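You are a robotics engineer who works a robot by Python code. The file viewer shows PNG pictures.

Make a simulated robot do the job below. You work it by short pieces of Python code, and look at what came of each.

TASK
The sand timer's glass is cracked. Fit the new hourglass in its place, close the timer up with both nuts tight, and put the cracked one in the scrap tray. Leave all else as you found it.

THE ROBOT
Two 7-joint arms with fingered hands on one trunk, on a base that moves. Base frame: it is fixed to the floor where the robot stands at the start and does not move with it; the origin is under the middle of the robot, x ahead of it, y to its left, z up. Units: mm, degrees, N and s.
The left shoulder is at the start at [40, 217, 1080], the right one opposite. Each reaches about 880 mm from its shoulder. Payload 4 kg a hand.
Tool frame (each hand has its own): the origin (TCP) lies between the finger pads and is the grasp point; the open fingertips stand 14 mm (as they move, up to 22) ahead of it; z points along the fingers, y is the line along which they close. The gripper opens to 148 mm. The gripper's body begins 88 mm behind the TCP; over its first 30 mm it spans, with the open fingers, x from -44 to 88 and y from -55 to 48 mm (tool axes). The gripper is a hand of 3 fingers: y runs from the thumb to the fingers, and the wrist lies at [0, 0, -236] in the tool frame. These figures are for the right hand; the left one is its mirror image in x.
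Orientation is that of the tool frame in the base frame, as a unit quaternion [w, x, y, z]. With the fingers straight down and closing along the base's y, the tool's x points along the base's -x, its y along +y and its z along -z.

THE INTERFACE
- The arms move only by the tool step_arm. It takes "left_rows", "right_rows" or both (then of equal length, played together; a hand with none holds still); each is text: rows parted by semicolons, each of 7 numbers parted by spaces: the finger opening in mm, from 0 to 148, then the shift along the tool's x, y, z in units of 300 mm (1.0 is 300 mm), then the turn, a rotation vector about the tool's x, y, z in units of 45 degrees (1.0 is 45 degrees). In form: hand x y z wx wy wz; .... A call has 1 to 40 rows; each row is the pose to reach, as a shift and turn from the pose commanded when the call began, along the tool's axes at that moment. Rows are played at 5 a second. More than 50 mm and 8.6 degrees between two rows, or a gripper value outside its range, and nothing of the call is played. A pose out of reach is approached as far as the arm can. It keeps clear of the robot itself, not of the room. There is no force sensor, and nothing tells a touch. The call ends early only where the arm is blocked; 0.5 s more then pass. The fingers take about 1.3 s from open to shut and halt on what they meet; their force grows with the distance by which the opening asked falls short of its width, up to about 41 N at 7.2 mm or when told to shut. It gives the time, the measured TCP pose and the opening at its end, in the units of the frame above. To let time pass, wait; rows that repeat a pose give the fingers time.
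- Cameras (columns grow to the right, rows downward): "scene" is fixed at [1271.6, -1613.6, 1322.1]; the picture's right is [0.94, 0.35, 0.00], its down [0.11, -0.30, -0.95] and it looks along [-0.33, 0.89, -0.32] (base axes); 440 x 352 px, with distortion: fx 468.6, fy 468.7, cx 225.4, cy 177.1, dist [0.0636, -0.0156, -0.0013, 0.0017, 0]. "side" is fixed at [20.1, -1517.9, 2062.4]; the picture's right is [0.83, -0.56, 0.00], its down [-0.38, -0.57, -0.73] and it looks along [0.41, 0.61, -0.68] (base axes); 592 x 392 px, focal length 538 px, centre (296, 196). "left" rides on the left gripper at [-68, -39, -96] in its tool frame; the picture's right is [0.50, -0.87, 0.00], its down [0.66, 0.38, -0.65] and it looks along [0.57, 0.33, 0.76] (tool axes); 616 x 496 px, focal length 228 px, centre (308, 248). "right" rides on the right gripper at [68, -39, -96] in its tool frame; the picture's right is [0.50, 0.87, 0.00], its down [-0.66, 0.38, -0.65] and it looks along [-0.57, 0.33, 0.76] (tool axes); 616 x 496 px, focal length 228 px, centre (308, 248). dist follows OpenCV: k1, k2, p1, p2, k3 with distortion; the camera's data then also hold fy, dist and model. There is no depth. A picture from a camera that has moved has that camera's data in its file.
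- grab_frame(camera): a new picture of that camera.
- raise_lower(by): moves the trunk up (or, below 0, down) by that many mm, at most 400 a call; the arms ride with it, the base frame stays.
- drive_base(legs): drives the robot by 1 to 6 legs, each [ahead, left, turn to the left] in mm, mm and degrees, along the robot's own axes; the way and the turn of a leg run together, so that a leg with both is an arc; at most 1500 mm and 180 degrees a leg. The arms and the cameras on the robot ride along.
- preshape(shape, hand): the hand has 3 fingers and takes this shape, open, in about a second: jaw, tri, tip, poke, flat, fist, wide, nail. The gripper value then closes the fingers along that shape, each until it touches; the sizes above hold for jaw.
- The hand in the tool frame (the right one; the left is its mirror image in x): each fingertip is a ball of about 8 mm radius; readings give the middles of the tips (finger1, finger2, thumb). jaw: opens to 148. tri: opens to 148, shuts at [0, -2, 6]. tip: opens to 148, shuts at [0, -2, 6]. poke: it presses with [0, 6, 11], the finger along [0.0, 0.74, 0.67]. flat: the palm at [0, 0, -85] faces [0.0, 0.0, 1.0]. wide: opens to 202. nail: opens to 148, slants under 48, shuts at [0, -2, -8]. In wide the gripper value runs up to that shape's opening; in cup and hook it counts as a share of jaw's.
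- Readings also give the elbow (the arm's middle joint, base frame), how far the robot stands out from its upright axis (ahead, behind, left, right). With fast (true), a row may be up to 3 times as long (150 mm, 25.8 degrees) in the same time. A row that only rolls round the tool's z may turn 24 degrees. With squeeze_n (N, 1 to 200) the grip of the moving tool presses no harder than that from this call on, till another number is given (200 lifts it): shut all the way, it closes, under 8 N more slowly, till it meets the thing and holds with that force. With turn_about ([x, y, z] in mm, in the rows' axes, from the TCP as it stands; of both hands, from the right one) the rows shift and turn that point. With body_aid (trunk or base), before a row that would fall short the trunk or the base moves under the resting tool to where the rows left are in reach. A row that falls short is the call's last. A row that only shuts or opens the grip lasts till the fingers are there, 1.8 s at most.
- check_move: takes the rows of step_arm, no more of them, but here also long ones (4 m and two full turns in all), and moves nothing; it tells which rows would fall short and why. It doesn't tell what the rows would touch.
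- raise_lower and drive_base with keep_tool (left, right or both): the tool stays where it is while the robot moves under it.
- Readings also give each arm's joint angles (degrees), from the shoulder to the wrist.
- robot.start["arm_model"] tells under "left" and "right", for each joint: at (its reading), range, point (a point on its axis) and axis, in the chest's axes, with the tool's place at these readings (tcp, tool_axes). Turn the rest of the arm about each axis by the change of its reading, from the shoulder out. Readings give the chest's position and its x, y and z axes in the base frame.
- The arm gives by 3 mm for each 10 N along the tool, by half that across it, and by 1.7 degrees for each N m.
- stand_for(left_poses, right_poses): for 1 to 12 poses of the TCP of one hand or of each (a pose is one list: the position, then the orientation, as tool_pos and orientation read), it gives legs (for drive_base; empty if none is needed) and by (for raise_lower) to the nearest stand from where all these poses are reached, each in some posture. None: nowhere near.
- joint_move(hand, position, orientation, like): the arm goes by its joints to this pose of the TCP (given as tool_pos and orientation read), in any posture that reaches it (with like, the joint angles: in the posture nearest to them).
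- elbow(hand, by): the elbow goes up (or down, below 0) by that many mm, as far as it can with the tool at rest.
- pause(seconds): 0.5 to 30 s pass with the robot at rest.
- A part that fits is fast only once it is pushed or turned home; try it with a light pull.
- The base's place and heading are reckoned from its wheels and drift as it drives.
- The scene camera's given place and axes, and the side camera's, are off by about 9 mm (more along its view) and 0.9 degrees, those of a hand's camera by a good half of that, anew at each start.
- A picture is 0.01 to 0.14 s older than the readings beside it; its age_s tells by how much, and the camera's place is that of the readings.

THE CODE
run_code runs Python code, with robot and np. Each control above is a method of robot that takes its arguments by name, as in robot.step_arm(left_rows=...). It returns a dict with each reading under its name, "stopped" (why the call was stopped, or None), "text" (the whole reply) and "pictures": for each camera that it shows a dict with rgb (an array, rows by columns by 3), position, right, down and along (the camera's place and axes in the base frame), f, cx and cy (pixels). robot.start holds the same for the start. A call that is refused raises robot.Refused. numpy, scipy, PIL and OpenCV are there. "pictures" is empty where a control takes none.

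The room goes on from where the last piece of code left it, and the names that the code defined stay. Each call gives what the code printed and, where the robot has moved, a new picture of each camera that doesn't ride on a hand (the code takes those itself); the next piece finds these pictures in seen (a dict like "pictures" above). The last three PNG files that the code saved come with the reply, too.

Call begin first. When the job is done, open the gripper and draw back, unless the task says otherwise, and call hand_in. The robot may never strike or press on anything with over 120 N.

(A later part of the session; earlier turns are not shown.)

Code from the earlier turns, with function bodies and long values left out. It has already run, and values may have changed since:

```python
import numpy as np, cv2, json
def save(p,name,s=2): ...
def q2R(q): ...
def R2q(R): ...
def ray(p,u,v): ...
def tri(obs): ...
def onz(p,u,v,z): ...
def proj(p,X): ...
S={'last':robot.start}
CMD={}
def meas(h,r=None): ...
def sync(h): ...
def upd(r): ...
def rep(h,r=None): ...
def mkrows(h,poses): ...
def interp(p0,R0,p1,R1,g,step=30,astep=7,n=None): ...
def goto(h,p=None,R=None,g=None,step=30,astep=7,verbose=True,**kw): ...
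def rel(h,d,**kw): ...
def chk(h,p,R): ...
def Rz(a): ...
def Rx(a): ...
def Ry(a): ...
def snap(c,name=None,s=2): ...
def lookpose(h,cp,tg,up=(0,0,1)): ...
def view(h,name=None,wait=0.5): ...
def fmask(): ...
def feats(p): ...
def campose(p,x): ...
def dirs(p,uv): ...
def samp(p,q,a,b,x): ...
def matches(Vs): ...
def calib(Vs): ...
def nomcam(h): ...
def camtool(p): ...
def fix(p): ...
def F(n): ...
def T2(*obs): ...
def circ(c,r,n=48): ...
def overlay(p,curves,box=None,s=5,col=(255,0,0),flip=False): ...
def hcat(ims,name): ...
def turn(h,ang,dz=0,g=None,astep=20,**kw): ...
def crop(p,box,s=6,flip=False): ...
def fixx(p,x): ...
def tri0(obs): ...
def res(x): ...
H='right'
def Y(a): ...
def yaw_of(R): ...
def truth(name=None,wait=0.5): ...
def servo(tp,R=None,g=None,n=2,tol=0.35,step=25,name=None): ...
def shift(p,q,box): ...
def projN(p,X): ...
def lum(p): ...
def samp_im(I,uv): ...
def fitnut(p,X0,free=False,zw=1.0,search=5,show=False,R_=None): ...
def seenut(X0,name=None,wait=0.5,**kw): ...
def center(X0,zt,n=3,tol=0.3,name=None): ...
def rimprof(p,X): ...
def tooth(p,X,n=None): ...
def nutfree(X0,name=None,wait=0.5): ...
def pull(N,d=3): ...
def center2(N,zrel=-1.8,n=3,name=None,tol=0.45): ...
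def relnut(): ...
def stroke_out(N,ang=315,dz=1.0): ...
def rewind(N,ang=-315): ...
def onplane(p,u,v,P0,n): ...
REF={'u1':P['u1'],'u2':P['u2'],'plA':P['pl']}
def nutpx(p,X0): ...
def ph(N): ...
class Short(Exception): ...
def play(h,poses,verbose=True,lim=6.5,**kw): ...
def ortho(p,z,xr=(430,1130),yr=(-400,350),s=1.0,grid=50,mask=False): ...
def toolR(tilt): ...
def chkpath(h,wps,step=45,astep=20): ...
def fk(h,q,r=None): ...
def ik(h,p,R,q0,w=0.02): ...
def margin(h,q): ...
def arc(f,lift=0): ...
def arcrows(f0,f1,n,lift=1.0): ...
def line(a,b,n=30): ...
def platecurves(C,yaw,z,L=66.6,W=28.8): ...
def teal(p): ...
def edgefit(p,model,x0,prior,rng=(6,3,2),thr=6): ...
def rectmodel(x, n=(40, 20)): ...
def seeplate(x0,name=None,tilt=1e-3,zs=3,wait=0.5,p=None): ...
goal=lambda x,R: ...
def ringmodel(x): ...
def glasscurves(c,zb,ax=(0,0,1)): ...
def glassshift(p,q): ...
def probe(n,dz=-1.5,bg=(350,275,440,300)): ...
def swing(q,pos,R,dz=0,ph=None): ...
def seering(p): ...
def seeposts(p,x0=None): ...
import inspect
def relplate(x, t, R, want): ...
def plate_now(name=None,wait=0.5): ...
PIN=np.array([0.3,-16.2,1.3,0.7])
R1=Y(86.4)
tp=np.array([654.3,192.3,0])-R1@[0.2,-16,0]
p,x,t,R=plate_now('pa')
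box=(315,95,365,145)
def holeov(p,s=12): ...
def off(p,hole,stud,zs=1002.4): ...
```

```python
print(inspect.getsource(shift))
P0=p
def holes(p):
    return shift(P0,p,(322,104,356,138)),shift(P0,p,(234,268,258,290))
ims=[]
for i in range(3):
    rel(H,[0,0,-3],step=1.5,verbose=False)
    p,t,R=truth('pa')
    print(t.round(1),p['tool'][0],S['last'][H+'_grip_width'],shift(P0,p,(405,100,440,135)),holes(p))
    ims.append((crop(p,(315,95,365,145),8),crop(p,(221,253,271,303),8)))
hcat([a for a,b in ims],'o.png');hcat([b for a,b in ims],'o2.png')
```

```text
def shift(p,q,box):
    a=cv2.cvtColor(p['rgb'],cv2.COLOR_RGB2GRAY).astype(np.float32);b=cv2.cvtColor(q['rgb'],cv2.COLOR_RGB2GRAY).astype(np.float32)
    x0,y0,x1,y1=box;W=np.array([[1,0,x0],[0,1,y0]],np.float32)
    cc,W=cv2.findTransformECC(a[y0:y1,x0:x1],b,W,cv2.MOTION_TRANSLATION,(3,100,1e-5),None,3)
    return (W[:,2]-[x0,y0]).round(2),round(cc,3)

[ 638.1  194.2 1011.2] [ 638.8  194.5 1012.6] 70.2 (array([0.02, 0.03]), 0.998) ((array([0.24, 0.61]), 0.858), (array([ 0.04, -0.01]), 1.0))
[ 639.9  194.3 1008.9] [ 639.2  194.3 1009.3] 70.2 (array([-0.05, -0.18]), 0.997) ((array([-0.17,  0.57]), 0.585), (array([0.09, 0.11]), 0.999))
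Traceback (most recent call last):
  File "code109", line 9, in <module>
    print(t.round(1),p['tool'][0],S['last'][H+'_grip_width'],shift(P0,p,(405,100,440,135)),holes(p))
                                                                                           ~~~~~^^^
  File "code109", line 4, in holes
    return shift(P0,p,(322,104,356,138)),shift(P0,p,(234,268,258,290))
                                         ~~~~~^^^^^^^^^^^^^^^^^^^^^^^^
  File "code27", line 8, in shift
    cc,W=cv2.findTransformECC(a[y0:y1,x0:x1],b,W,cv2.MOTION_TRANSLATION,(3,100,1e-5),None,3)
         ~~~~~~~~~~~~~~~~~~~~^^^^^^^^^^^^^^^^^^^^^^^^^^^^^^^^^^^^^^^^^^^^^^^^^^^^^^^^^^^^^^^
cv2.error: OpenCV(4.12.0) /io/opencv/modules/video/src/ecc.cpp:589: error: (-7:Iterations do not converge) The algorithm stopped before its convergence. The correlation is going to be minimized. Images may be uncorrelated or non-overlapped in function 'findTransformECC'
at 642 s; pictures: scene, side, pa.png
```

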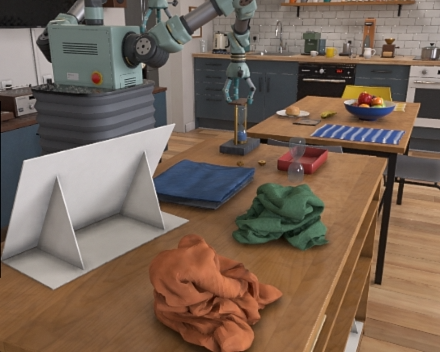

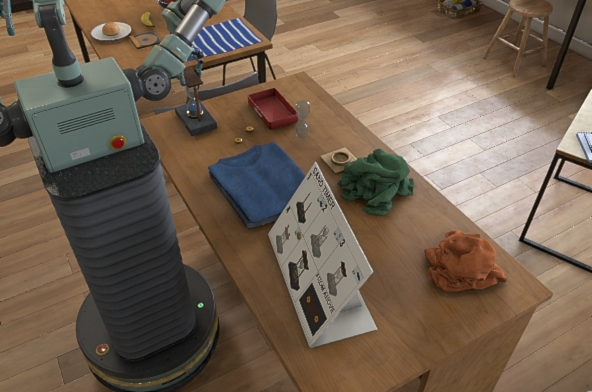

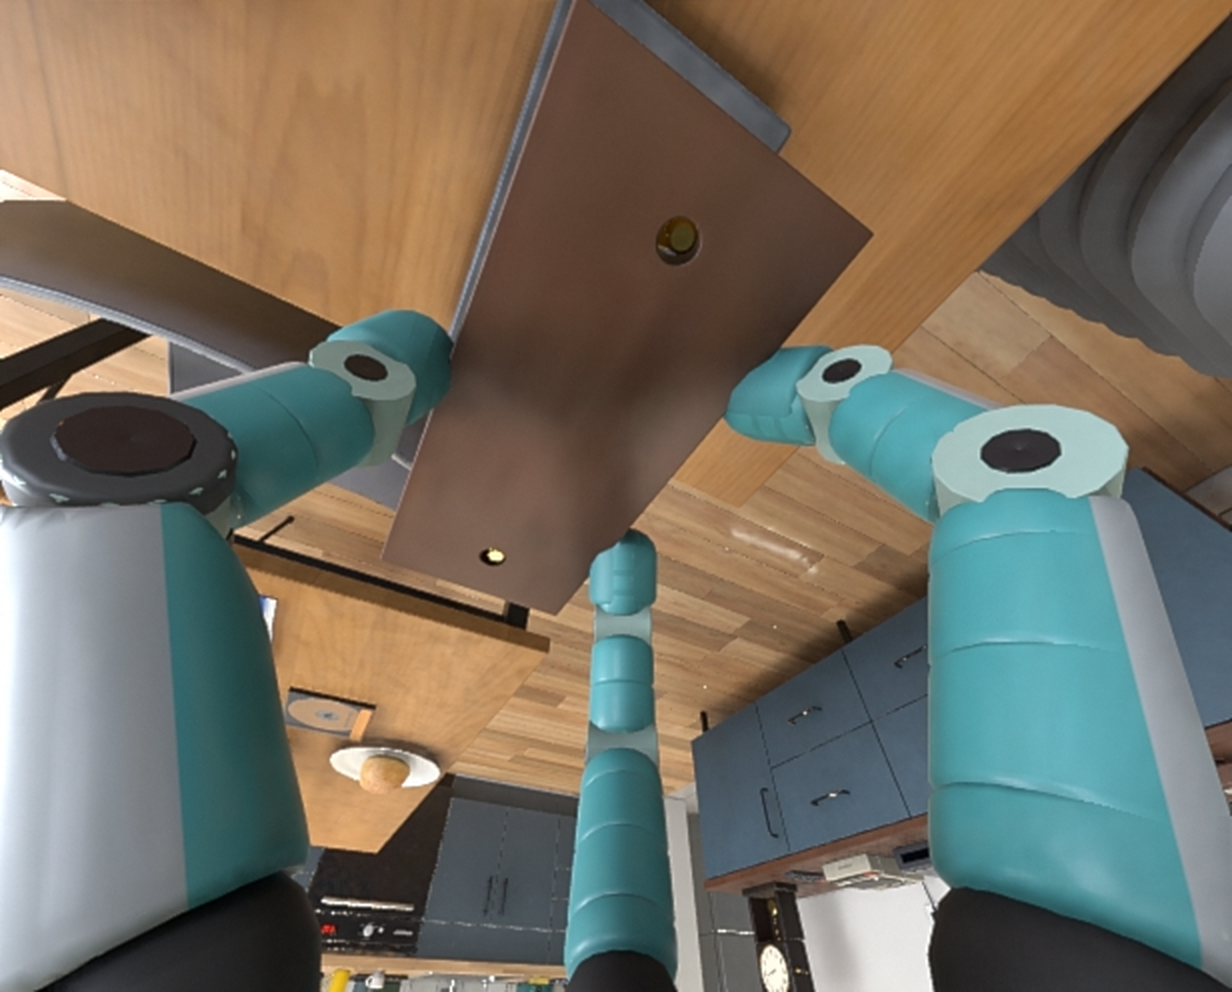

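```python
def sh_(a,b,box):
    try: return shift(a,b,box)
    except Exception: return None
ims=[]
for dz in (-7,-3,-2):
    rel(H,[0,0,dz],step=1.5,verbose=False)
    p,t,R=truth('pa')
    print(CMD[H][0][2],t.round(1),p['tool'][0],S['last'][H+'_grip_width'],sh_(P0,p,(405,100,440,135)),sh_(P0,p,(268,292,284,309)))
    ims.append((crop(p,(315,95,365,155),8),crop(p,(221,253,271,313),8)))
ims.append((crop(REF['pl0'],(315,95,365,155),8),crop(REF['pl0'],(221,253,271,313),8)))
hcat([a for a,b in ims],'o.png');hcat([b for a,b in ims],'o2.png')
```

```text
999.0 [ 638.1  193.1 1000. ] [ 639.9  196.  1000.8] 70.2 (array([-1.03, -2.19]), 0.996) (array([-0.66,  2.53]), 0.973)
996.0 [639.2 194.3 996.4] [639.4 194.6 996. ] 70.2 (array([-0.17, -1.21]), 0.996) (array([-0.01,  0.73]), 0.995)
994.0 [638.2 193.6 994.6] [639.6 194.  995.2] 70.3 (array([-0.47, -0.74]), 0.994) (array([-0.06,  0.75]), 0.995)
at 647 s; pictures: scene, side, pa.png, o.png, o2.png
```

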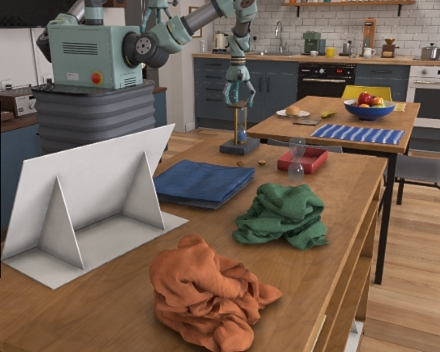

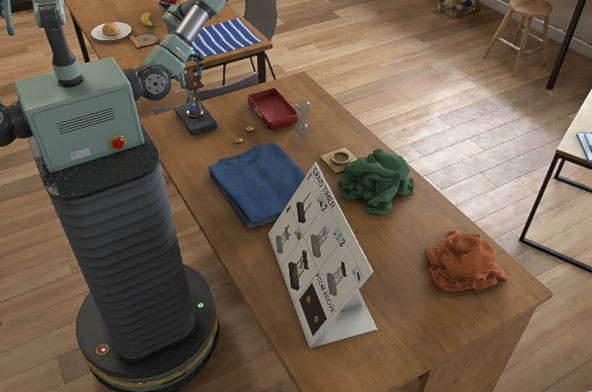

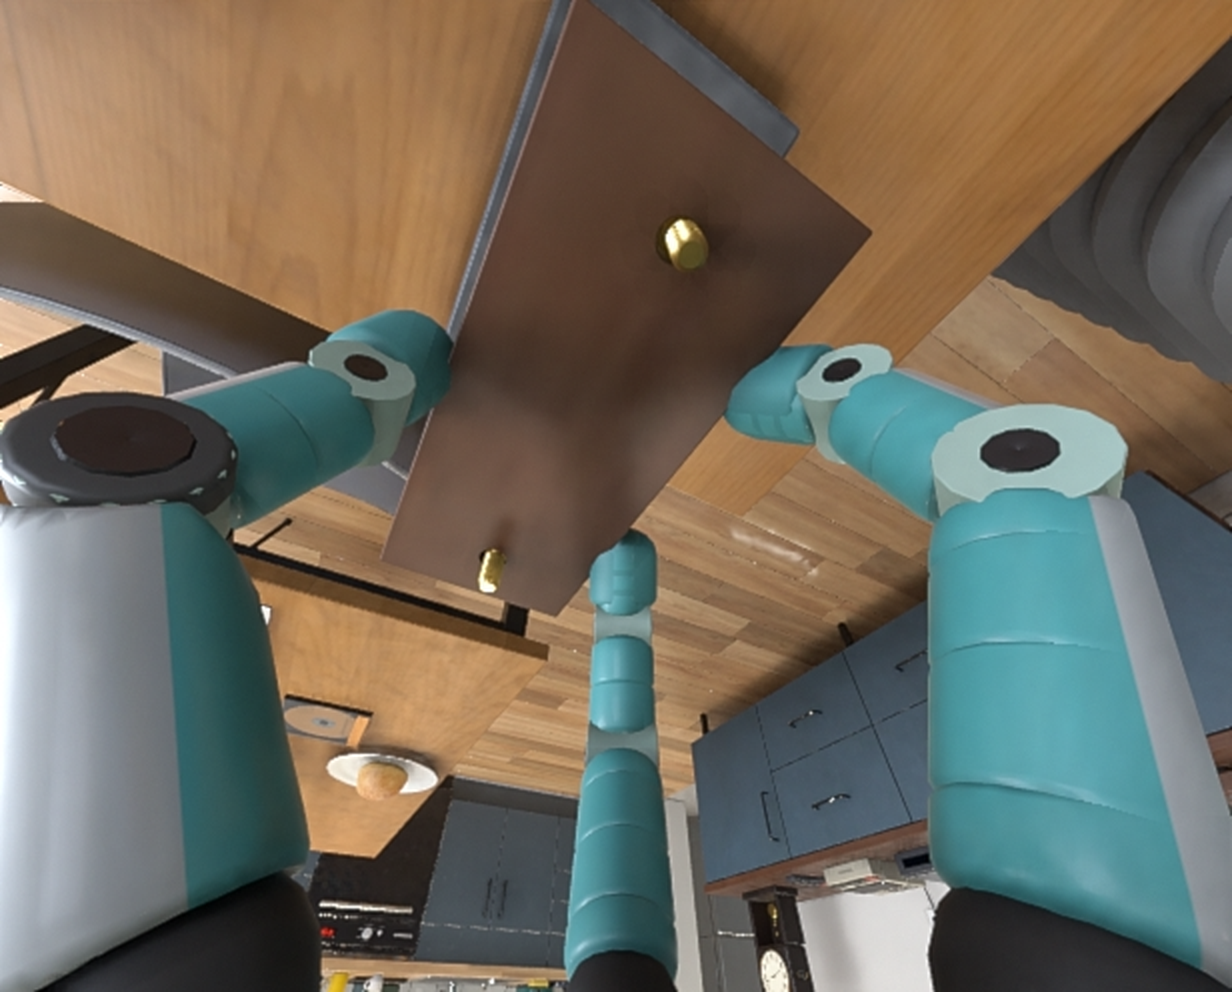

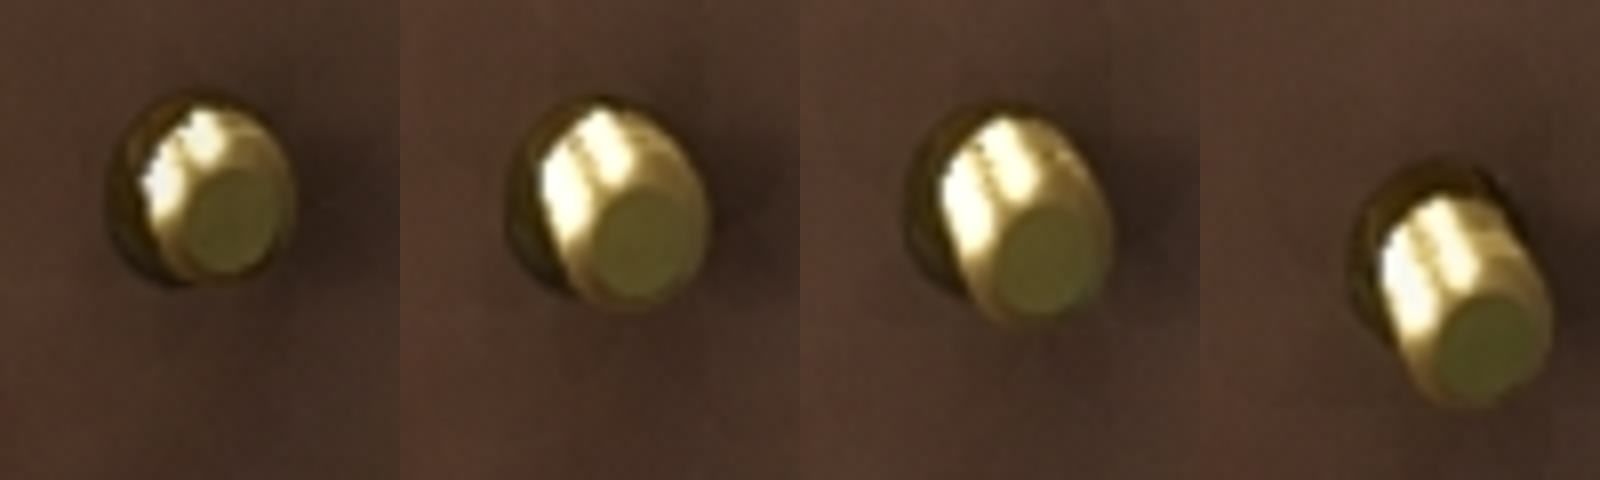

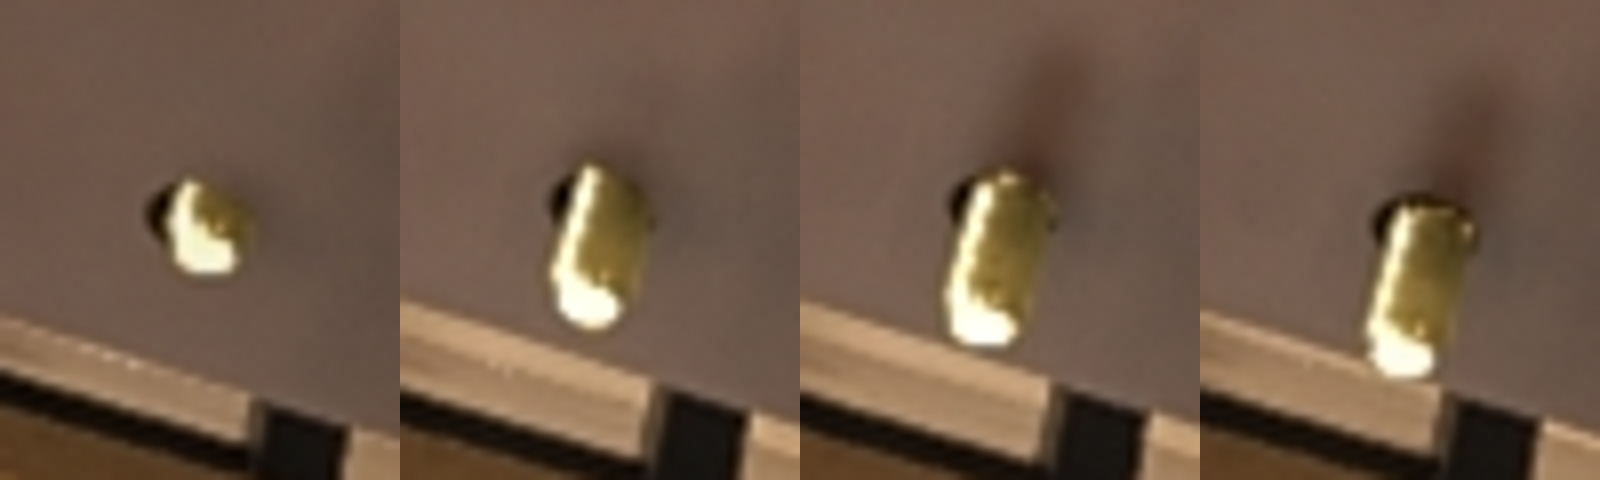

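```python
rel(H,[-0.7,0,-1.6],step=1.0,verbose=False)
p,t,R=truth('pa')
print(CMD[H][0][2],t.round(1),p['tool'][0],S['last'][H+'_grip_width'],sh_(P0,p,(405,100,440,135)),sh_(P0,p,(268,292,284,309)))
ims=[(crop(p,(315,95,365,155),8),crop(p,(221,253,271,313),8))]
play(H,[(g,*CMD[H]) for g in (72,76,80,85,90,96,104,104)])
p,x,t,R=seeplate([654.3,192.3,991,87],'pb')
ims.append((crop(p,(315,95,365,155),8),crop(p,(221,253,271,313),8)))
ims.append((crop(REF['pl0'],(315,95,365,155),8),crop(REF['pl0'],(221,253,271,313),8)))
hcat([a for a,b in ims],'o.png');hcat([b for a,b in ims],'o2.png')
```

```text
992.4 [638.9 193.7 993.6] [639.2 194.  994.6] 70.3 (array([-0.12, -0.89]), 0.995) (array([-0.39,  1.08]), 0.996)
right t 650.9 pos [639.5 194.4 994. ] q [0.0, -0.684, 0.73, -0.003] grip 101.5  err [1.9 0.9 1.6] rot 0.4 J [-22.2, 127.2, -2.1, 122.5, -86.7, 58.7, 107.9] stopped: None
plate [653.27 192.45 992.31  86.97   0.     0.  ] 0.09 119 | in tool [-1.000e-02 -1.536e+01  9.100e-01] [-0.26 -0.32 -0.72] | tcp [637.9 193.4 993.1] [639.5 194.4 994. ] grip 101.5
at 651 s; pictures: scene, side, pb.png, o.png, o2.png
```

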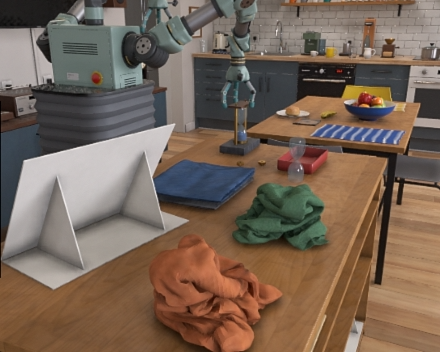

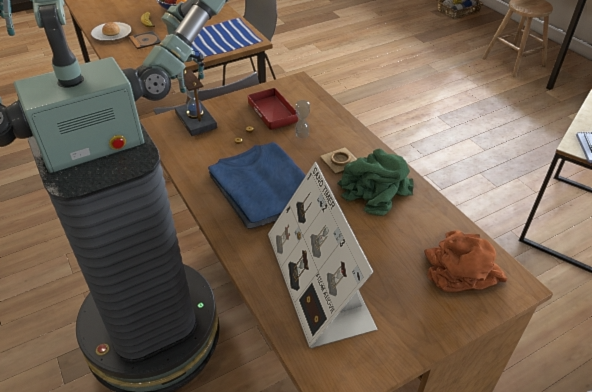

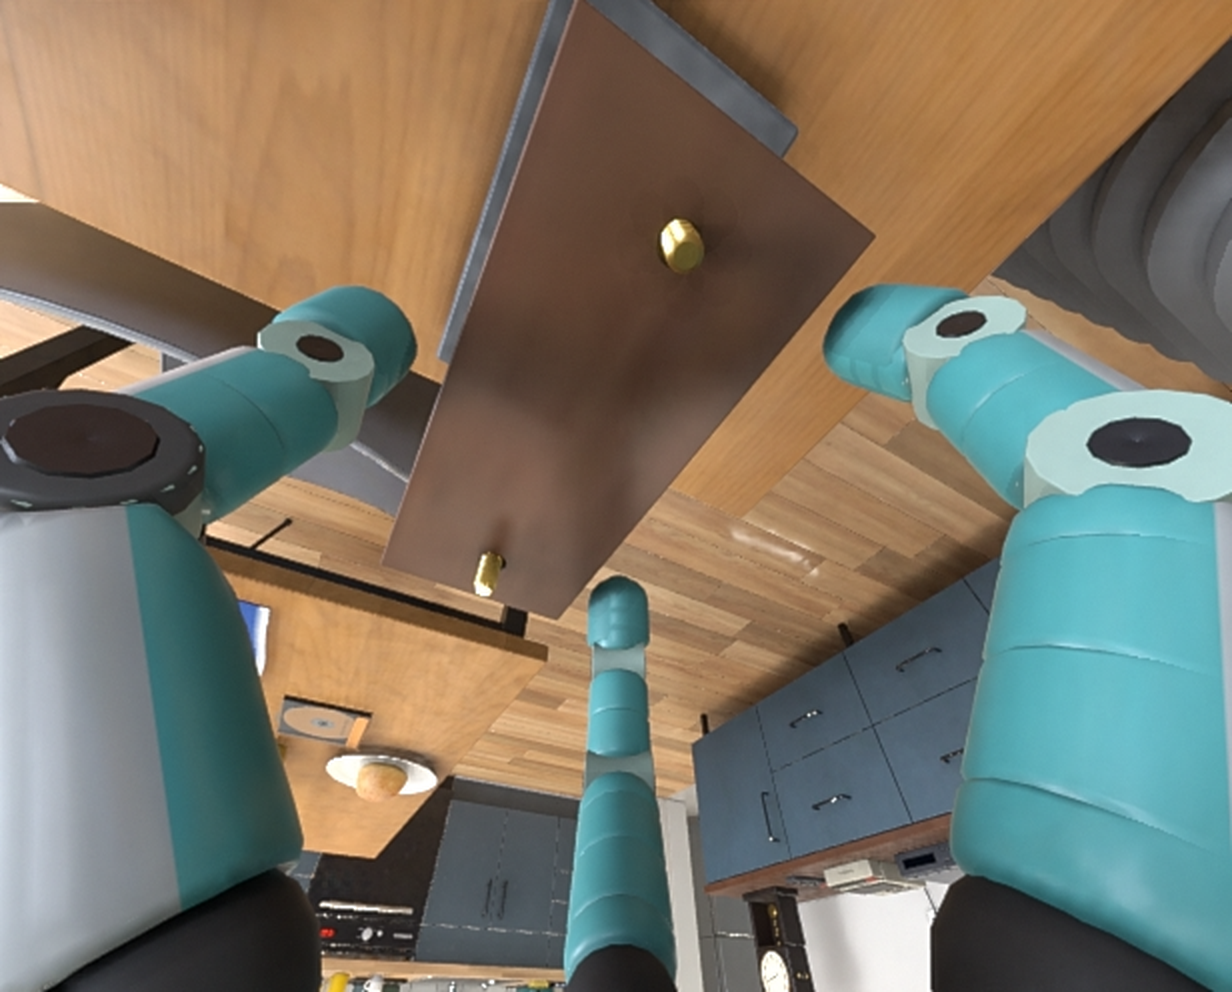

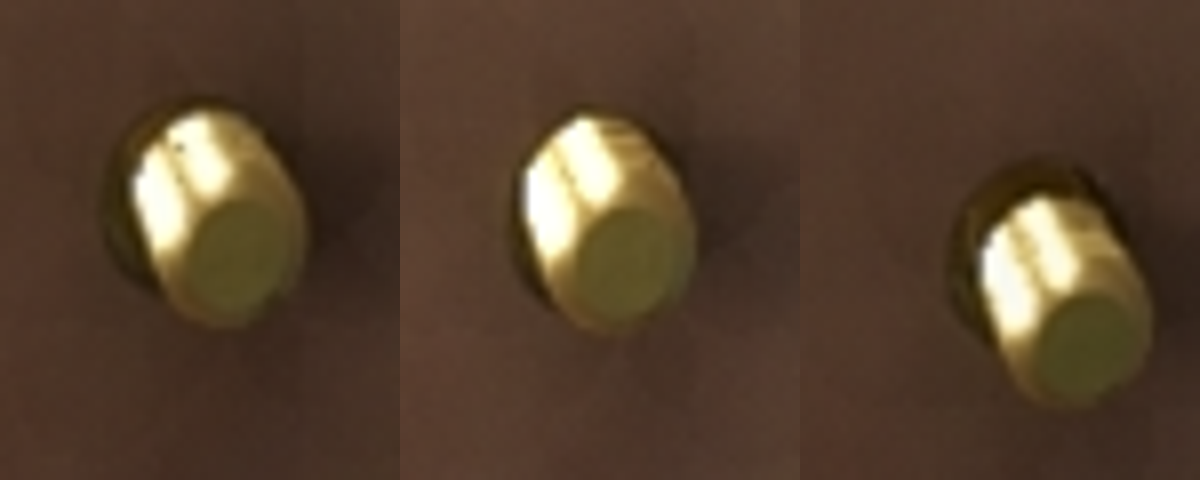

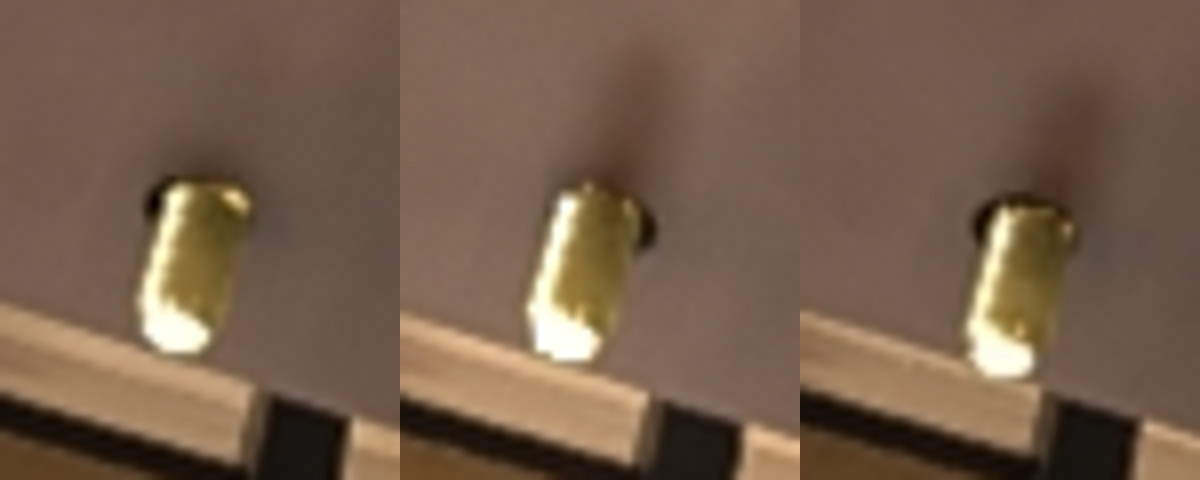

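```python
rel(H,[0,0,45],step=10)
p,x,t,R=seeplate([654.3,192.3,991,87],'pb')
REF['plate_on']=p
chkpath(H,[([802,19.5,1037],Y(87)),([802,19.5,860],Y(87)),([802,19.5,814],Y(87))])
```

```text
right t 652.9 pos [ 639.   194.3 1037.9] q [0.0, -0.684, 0.73, -0.003] grip 101.5  err [1.4 0.8 0.5] rot 0.4 J [-15.4, 129.2, -2.4, 121.5, -81.7, 64.9, 101.4] stopped: None
plate [652.52 193.09 991.3   87.06  -0.    -0.  ] 0.11 117 | in tool [ -0.77 -15.39  46.2 ] [-0.24 -0.25 -0.73] | tcp [ 636.9  193.5 1037.4] [ 639.   194.5 1038.1] grip 101.5
12 every row is in reach
right fingertips at the last pose, as now bent (base frame): [[772.0, -29.0, 809.0], [777.0, 73.0, 809.0], [863.0, 18.0, 810.0]]
at 653 s; pictures: scene, side, pb.png
```

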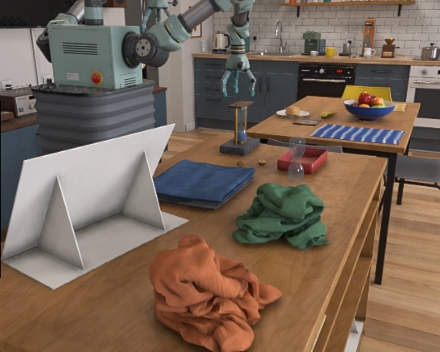

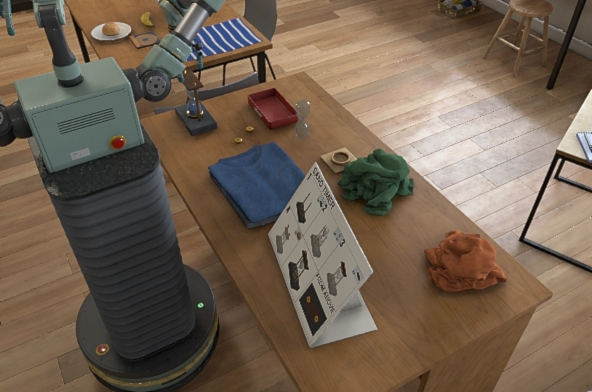

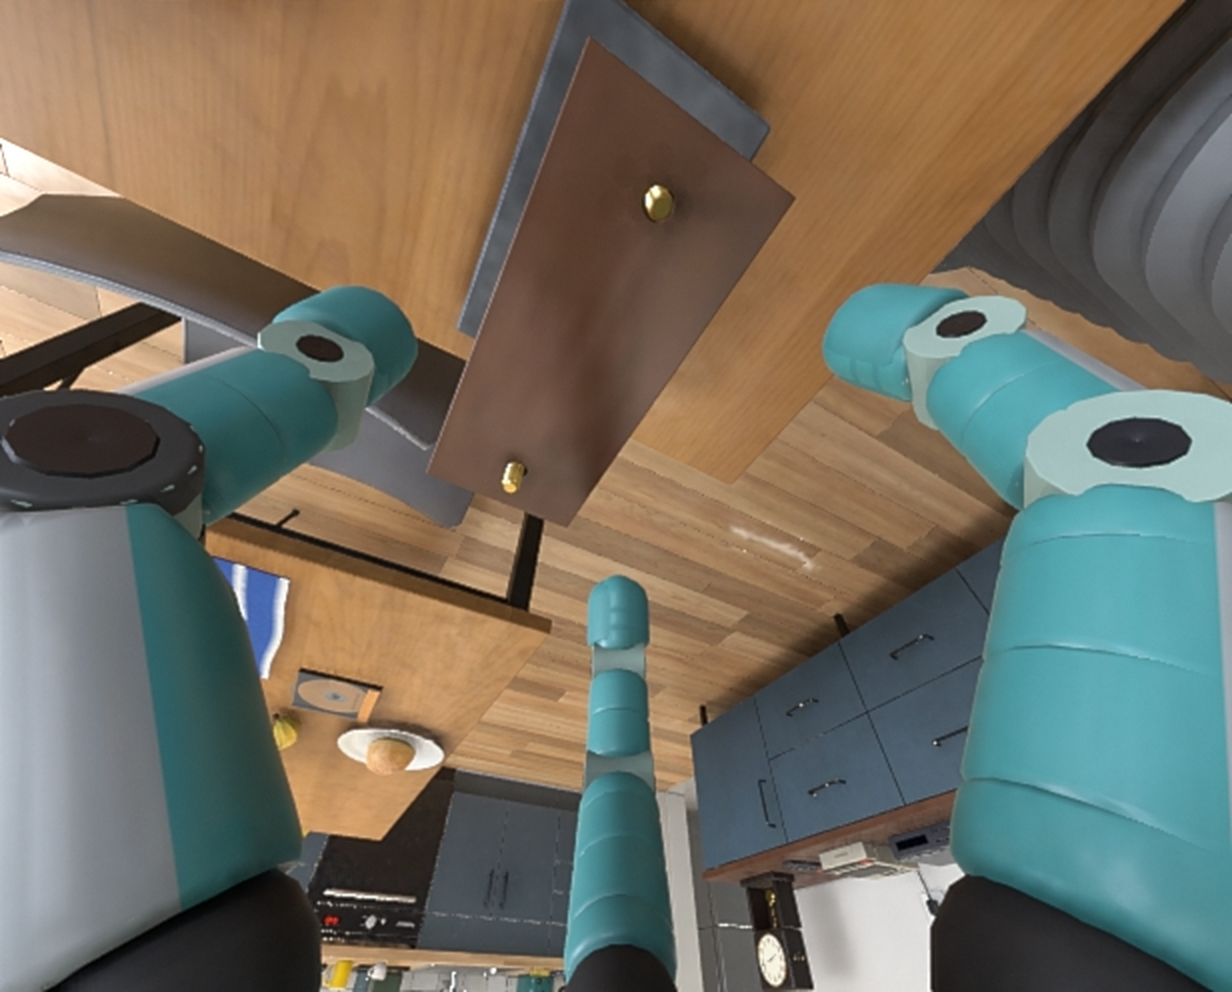

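```python
goto(H,[802,19.5,1037],Y(87),46,verbose=False)
goto(H,[802,19.5,865],Y(87),46)
p,X,t,md,n=nutfree(np.array([802,19.5,811.]),'na');print(X,t,md,n)
```

```text
right t 658.1 pos [803.9  21.2 866.2] q [0.001, -0.687, 0.727, -0.002] grip 47.0  err [1.9 1.7 1.2] rot 0.4 J [18.9, 112.6, -69.3, 112.7, -96.2, 44.0, 82.2] stopped: None
[802.18040213  19.02375463 811.32657359] [803.27525431  20.70719764 864.52095351] 0.1 [59, 72]
at 659 s; pictures: scene, side, na.png
```

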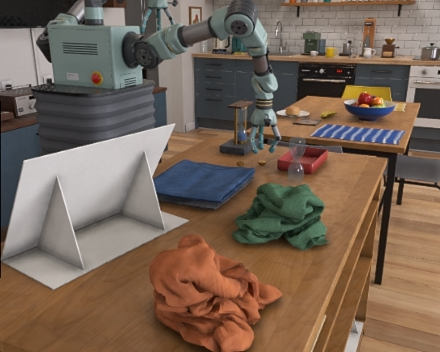

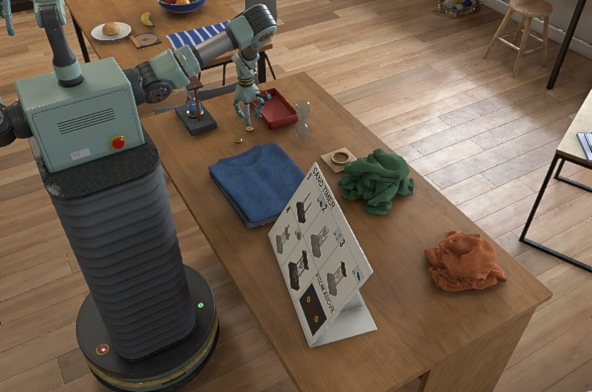

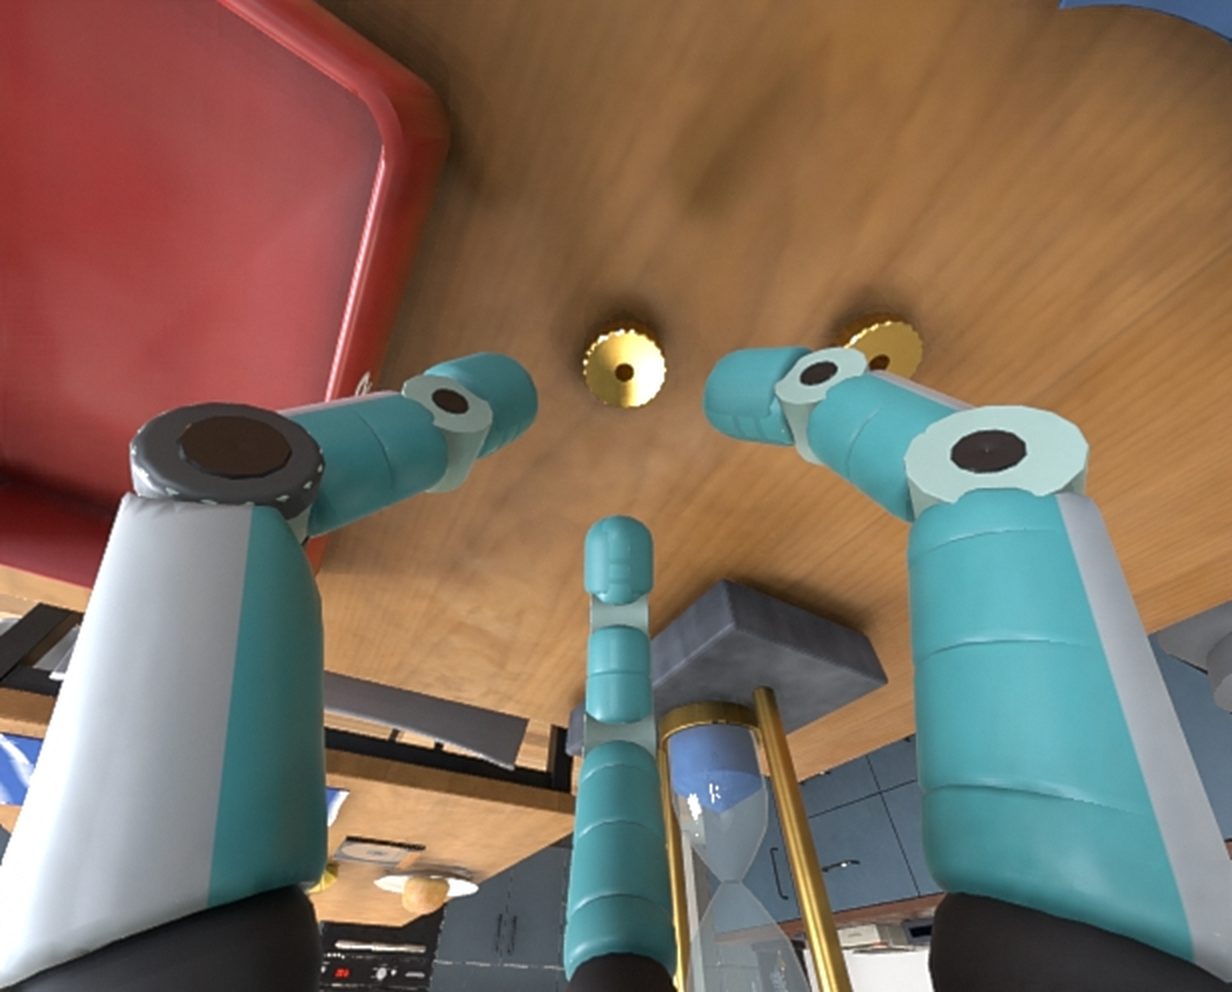

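```python
rel(H,X-t+[0,0,16],step=10)
p,X,t,md,n=nutfree(X,'na');print(X,t,X-t,md,n)
rel(H,X-t+[0,0,5],step=4)
p,X,t,md,n=nutfree(X,'na');print(X,t,X-t,md,n);print(p['tips'])
hcat([crop(p,(240,160,390,290),8)],'o.png')
```

```text
right t 659.8 pos [803.5  18.7 828.6] q [0.0, -0.687, 0.727, -0.003] grip 47.0  err [2.6 0.9 0.8] rot 0.4 J [17.4, 108.0, -71.5, 110.2, -100.0, 40.5, 86.2] stopped: None
[801.01647562  19.37876421 810.81155072] [802.91527019  17.8475405  827.75455209] [ -1.89879457   1.53122372 -16.94300137] 0.08 [72, 72]
right t 661.6 pos [802.   22.1 817. ] q [0.0, -0.687, 0.727, -0.003] grip 47.0  err [3.  2.8 1.1] rot 0.4 J [16.9, 106.2, -71.5, 109.4, -101.8, 40.1, 87.9] stopped: None
[800.76957026  20.45645818 811.22103194] [800.66452537  21.36094489 815.89125317] [ 0.10504489 -0.90448671 -4.67022123] 0.1 [72, 72]
[[ 27.1  15.9   6.1]
 [-26.7  15.7   5.8]
 [  0.  -31.4   5.7]]
at 662 s; pictures: scene, side, na.png, o.png
```

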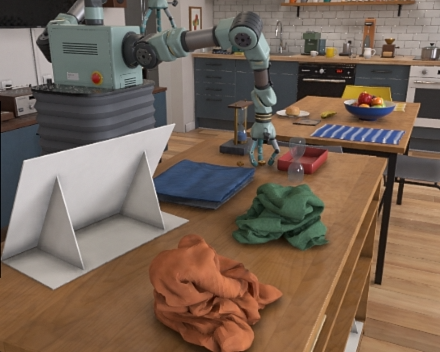

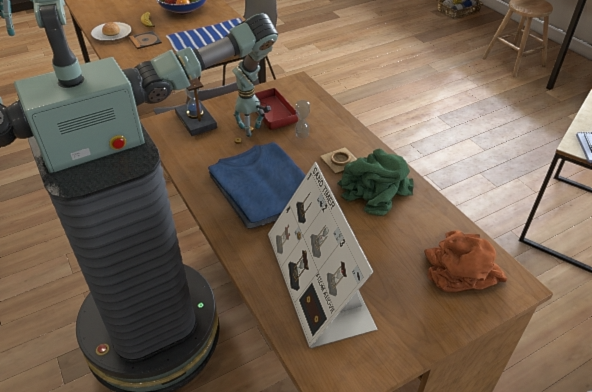

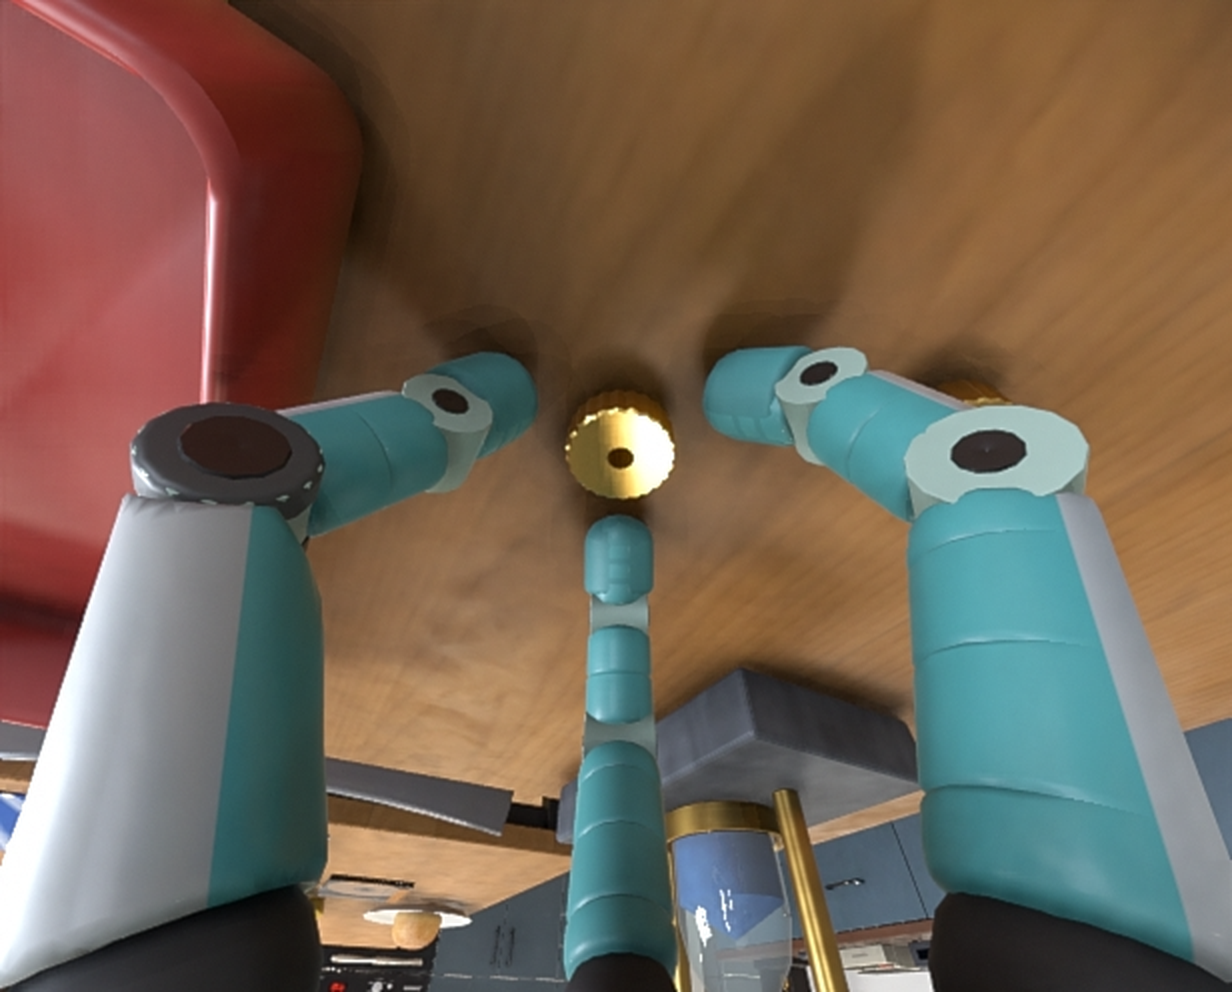

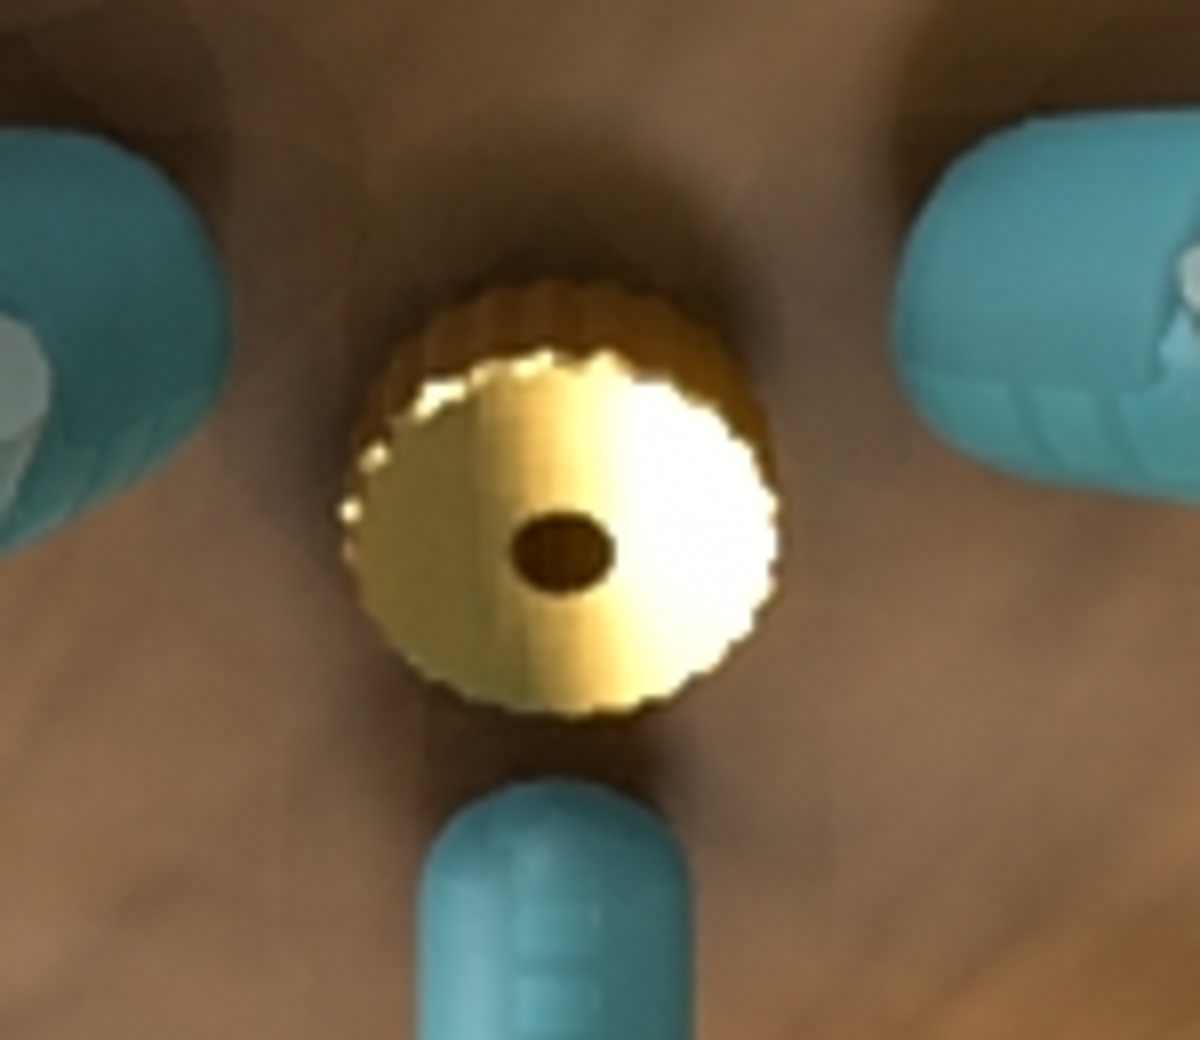

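```python
rel(H,(X-t)*[0.7,0.7,0]+[0,0,-2.0],step=2)
p,X,t,md,n=nutfree(X,'na');print(X,t,X-t,md,n);print(p['tips'])
goto(H,g=0,squeeze_n=10)
upd(robot.pause(seconds=1.5))
p,X,t,md,n=nutfree(X,'na');print(X,t,X-t,md,n);print(p['tips'])
ims=[crop(p,(260,180,360,280),7)]
rel(H,[0,0,16],step=4)
p,X,t,md,n=nutfree(X+[0,0,16],'na');print(X,t,X-t,md,n);print(p['tips'])
ims.append(crop(p,(260,180,360,280),7));hcat(ims,'o.png')
```

```text
right t 662.8 pos [801.7  21.  815.9] q [0.001, -0.687, 0.727, -0.002] grip 47.0  err [2.6 2.3 2. ] rot 0.4 J [16.8, 106.0, -71.7, 109.4, -102.1, 39.8, 88.3] stopped: None
[801.67974705  18.55709977 810.54473553] [801.21055845  18.6901009  813.25923975] [ 0.4691886  -0.13300113 -2.71450422] 0.13 [72, 72]
[[ 27.1  15.9   6.1]
 [-26.7  15.7   5.8]
 [  0.  -31.4   5.7]]
right t 665.1 pos [802.   20.6 815.5] q [0.0, -0.687, 0.727, -0.003] grip 23.9  err [2.9 1.9 1.6] rot 0.4 J [16.8, 106.0, -71.8, 109.3, -102.0, 39.8, 88.2] stopped: None
[802.08148195  18.48774322 810.96285079] [801.387953    18.54747787 813.00077538] [ 0.69352894 -0.05973465 -2.03792459] 0.09 [62, 72]
[[ 16.5   8.8   6. ]
 [-15.4   9.6   5. ]
 [  0.2 -20.1   6.4]]
right t 668.3 pos [802.2  20.2 830.9] q [0.001, -0.687, 0.727, -0.002] grip 22.1  err [3.1 1.5 1. ] rot 0.4 J [17.2, 108.1, -71.0, 110.7, -100.4, 40.8, 86.8] stopped: None
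[802.47352614  19.96645147 827.14725075] [801.59896103  20.13939047 828.86253052] [ 0.87456511 -0.17293899 -1.71527977] 0.08 [53, 72]
[[ 16.5   8.8   6. ]
 [-15.4   9.6   5. ]
 [  0.2 -20.1   6.4]]
at 669 s; pictures: scene, side, na.png, o.png
```

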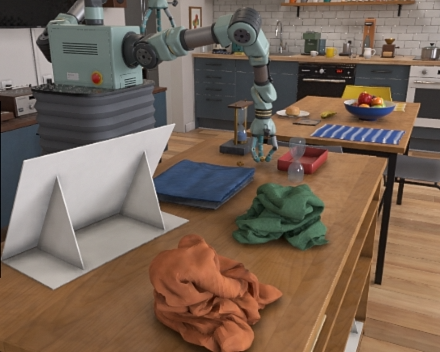

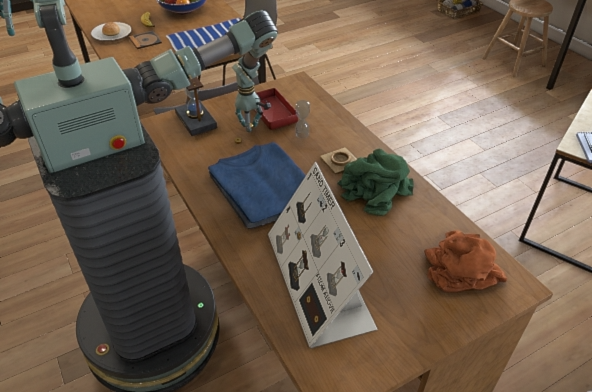

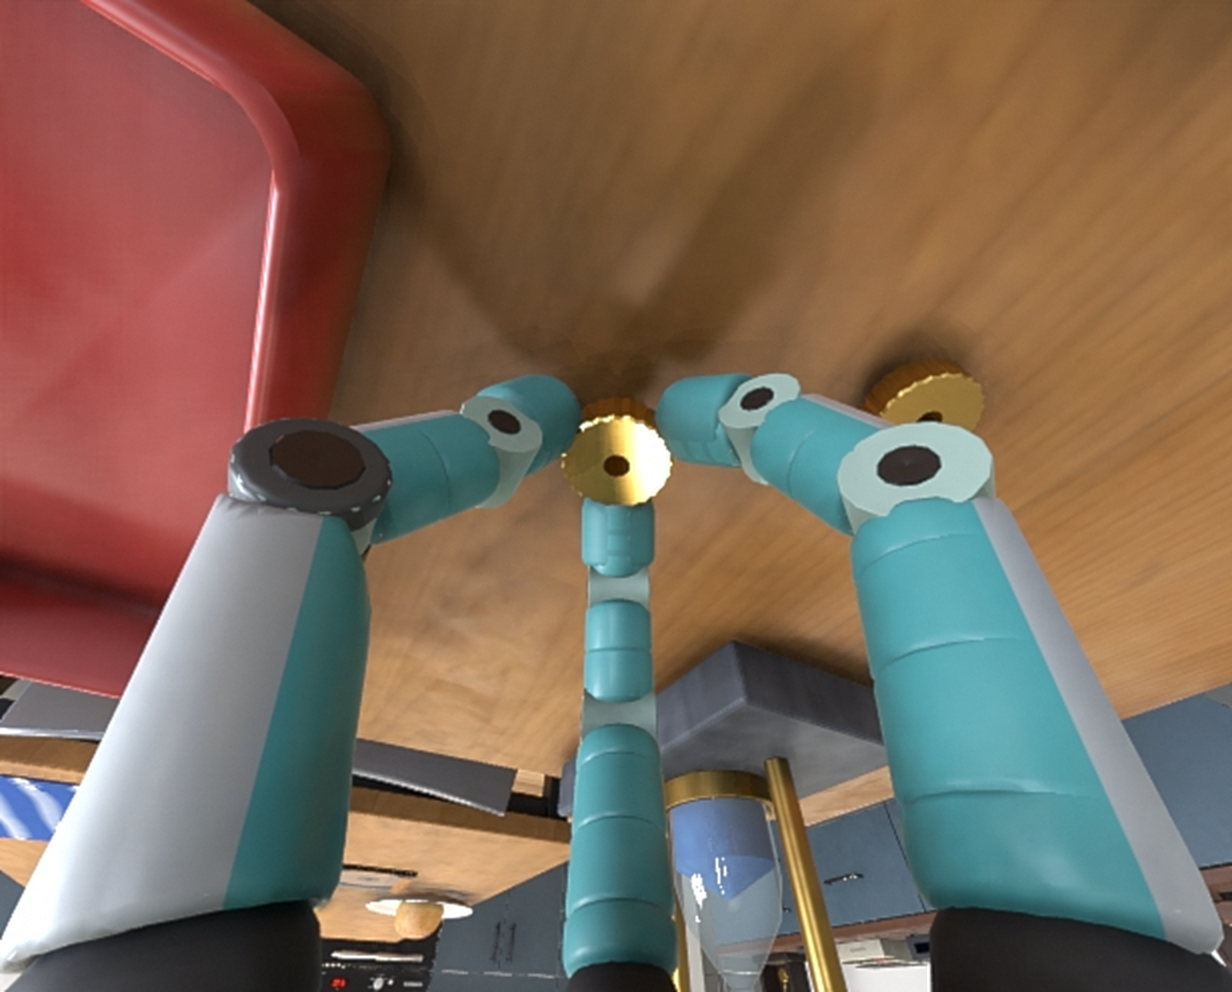

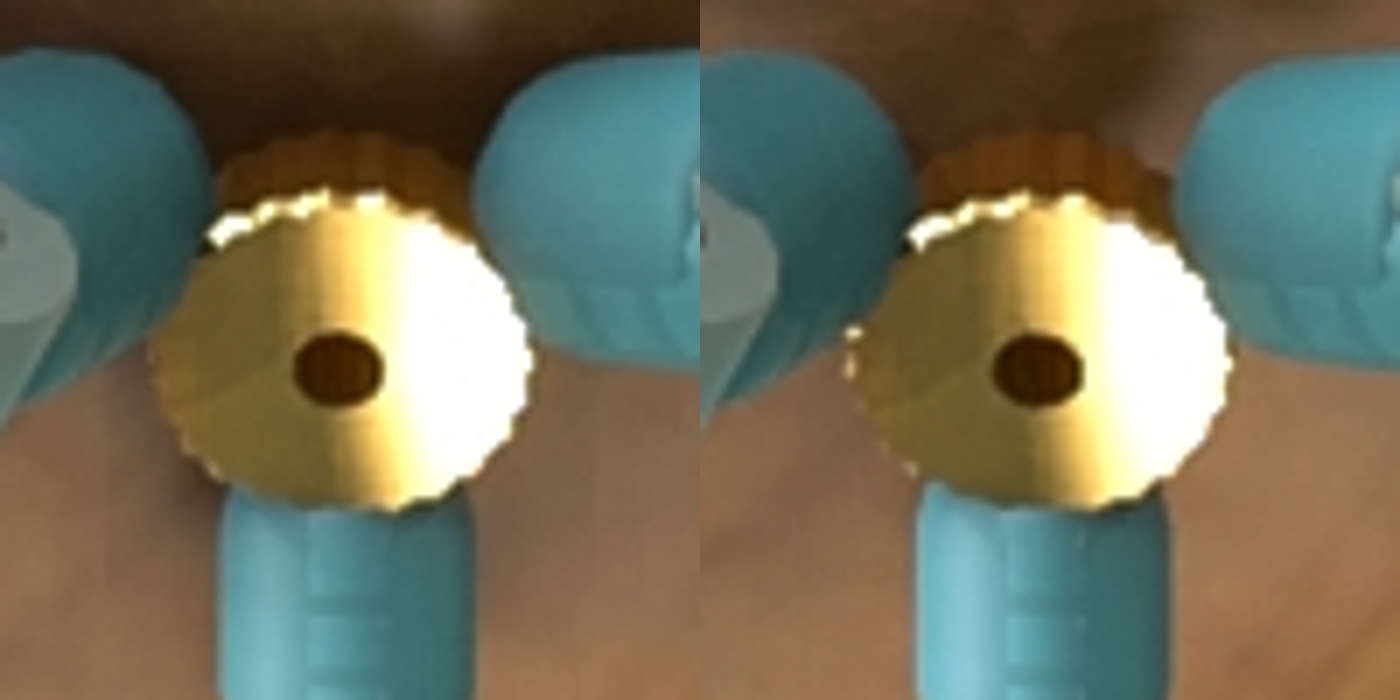

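```python
goto(H,[800,20,1042],step=25,verbose=False)
goto(H,[650.5,143.8,1042],step=20)
p,X,t,md,n=nutfree(CMD[H][0]+[0.8,0,-2],'na');print(X,t,X-t,md,n);print(p['tips'])
for k in ['u1','u2','u4']:
    tt,RR=camtool(REF[k]);print(k,tt.round(1),yaw_of(RR))
hcat([crop(p,(260,160,360,280),7),crop(REF['u4'],(260,160,360,280),7)],'o.png')
```

```text
right t 674.6 pos [ 650.7  145.3 1041.5] q [0.0, -0.689, 0.725, -0.003] grip 22.9  err [ 0.2  1.5 -0.5] rot 0.4 J [-2.2, 127.6, -14.2, 128.0, -84.5, 66.0, 99.1] stopped: None
[ 648.72112311  144.98387492 1039.01299104] [ 648.97602377  144.00960413 1042.24016951] [-0.25490067  0.97427079 -3.22717847] 0.06 [60, 72]
[[ 16.   10.2   5.5]
 [-14.7   9.1   6. ]
 [ -0.1 -19.2   5.7]]
u1 [ 651.3  144.3 1022.4] -28.878940240471444
u2 [ 651.6  142.8 1043. ] -29.0130906857098
u4 [ 656.4  241.6 1041. ] 128.99014781141054
at 675 s; pictures: scene, side, na.png, o.png
```

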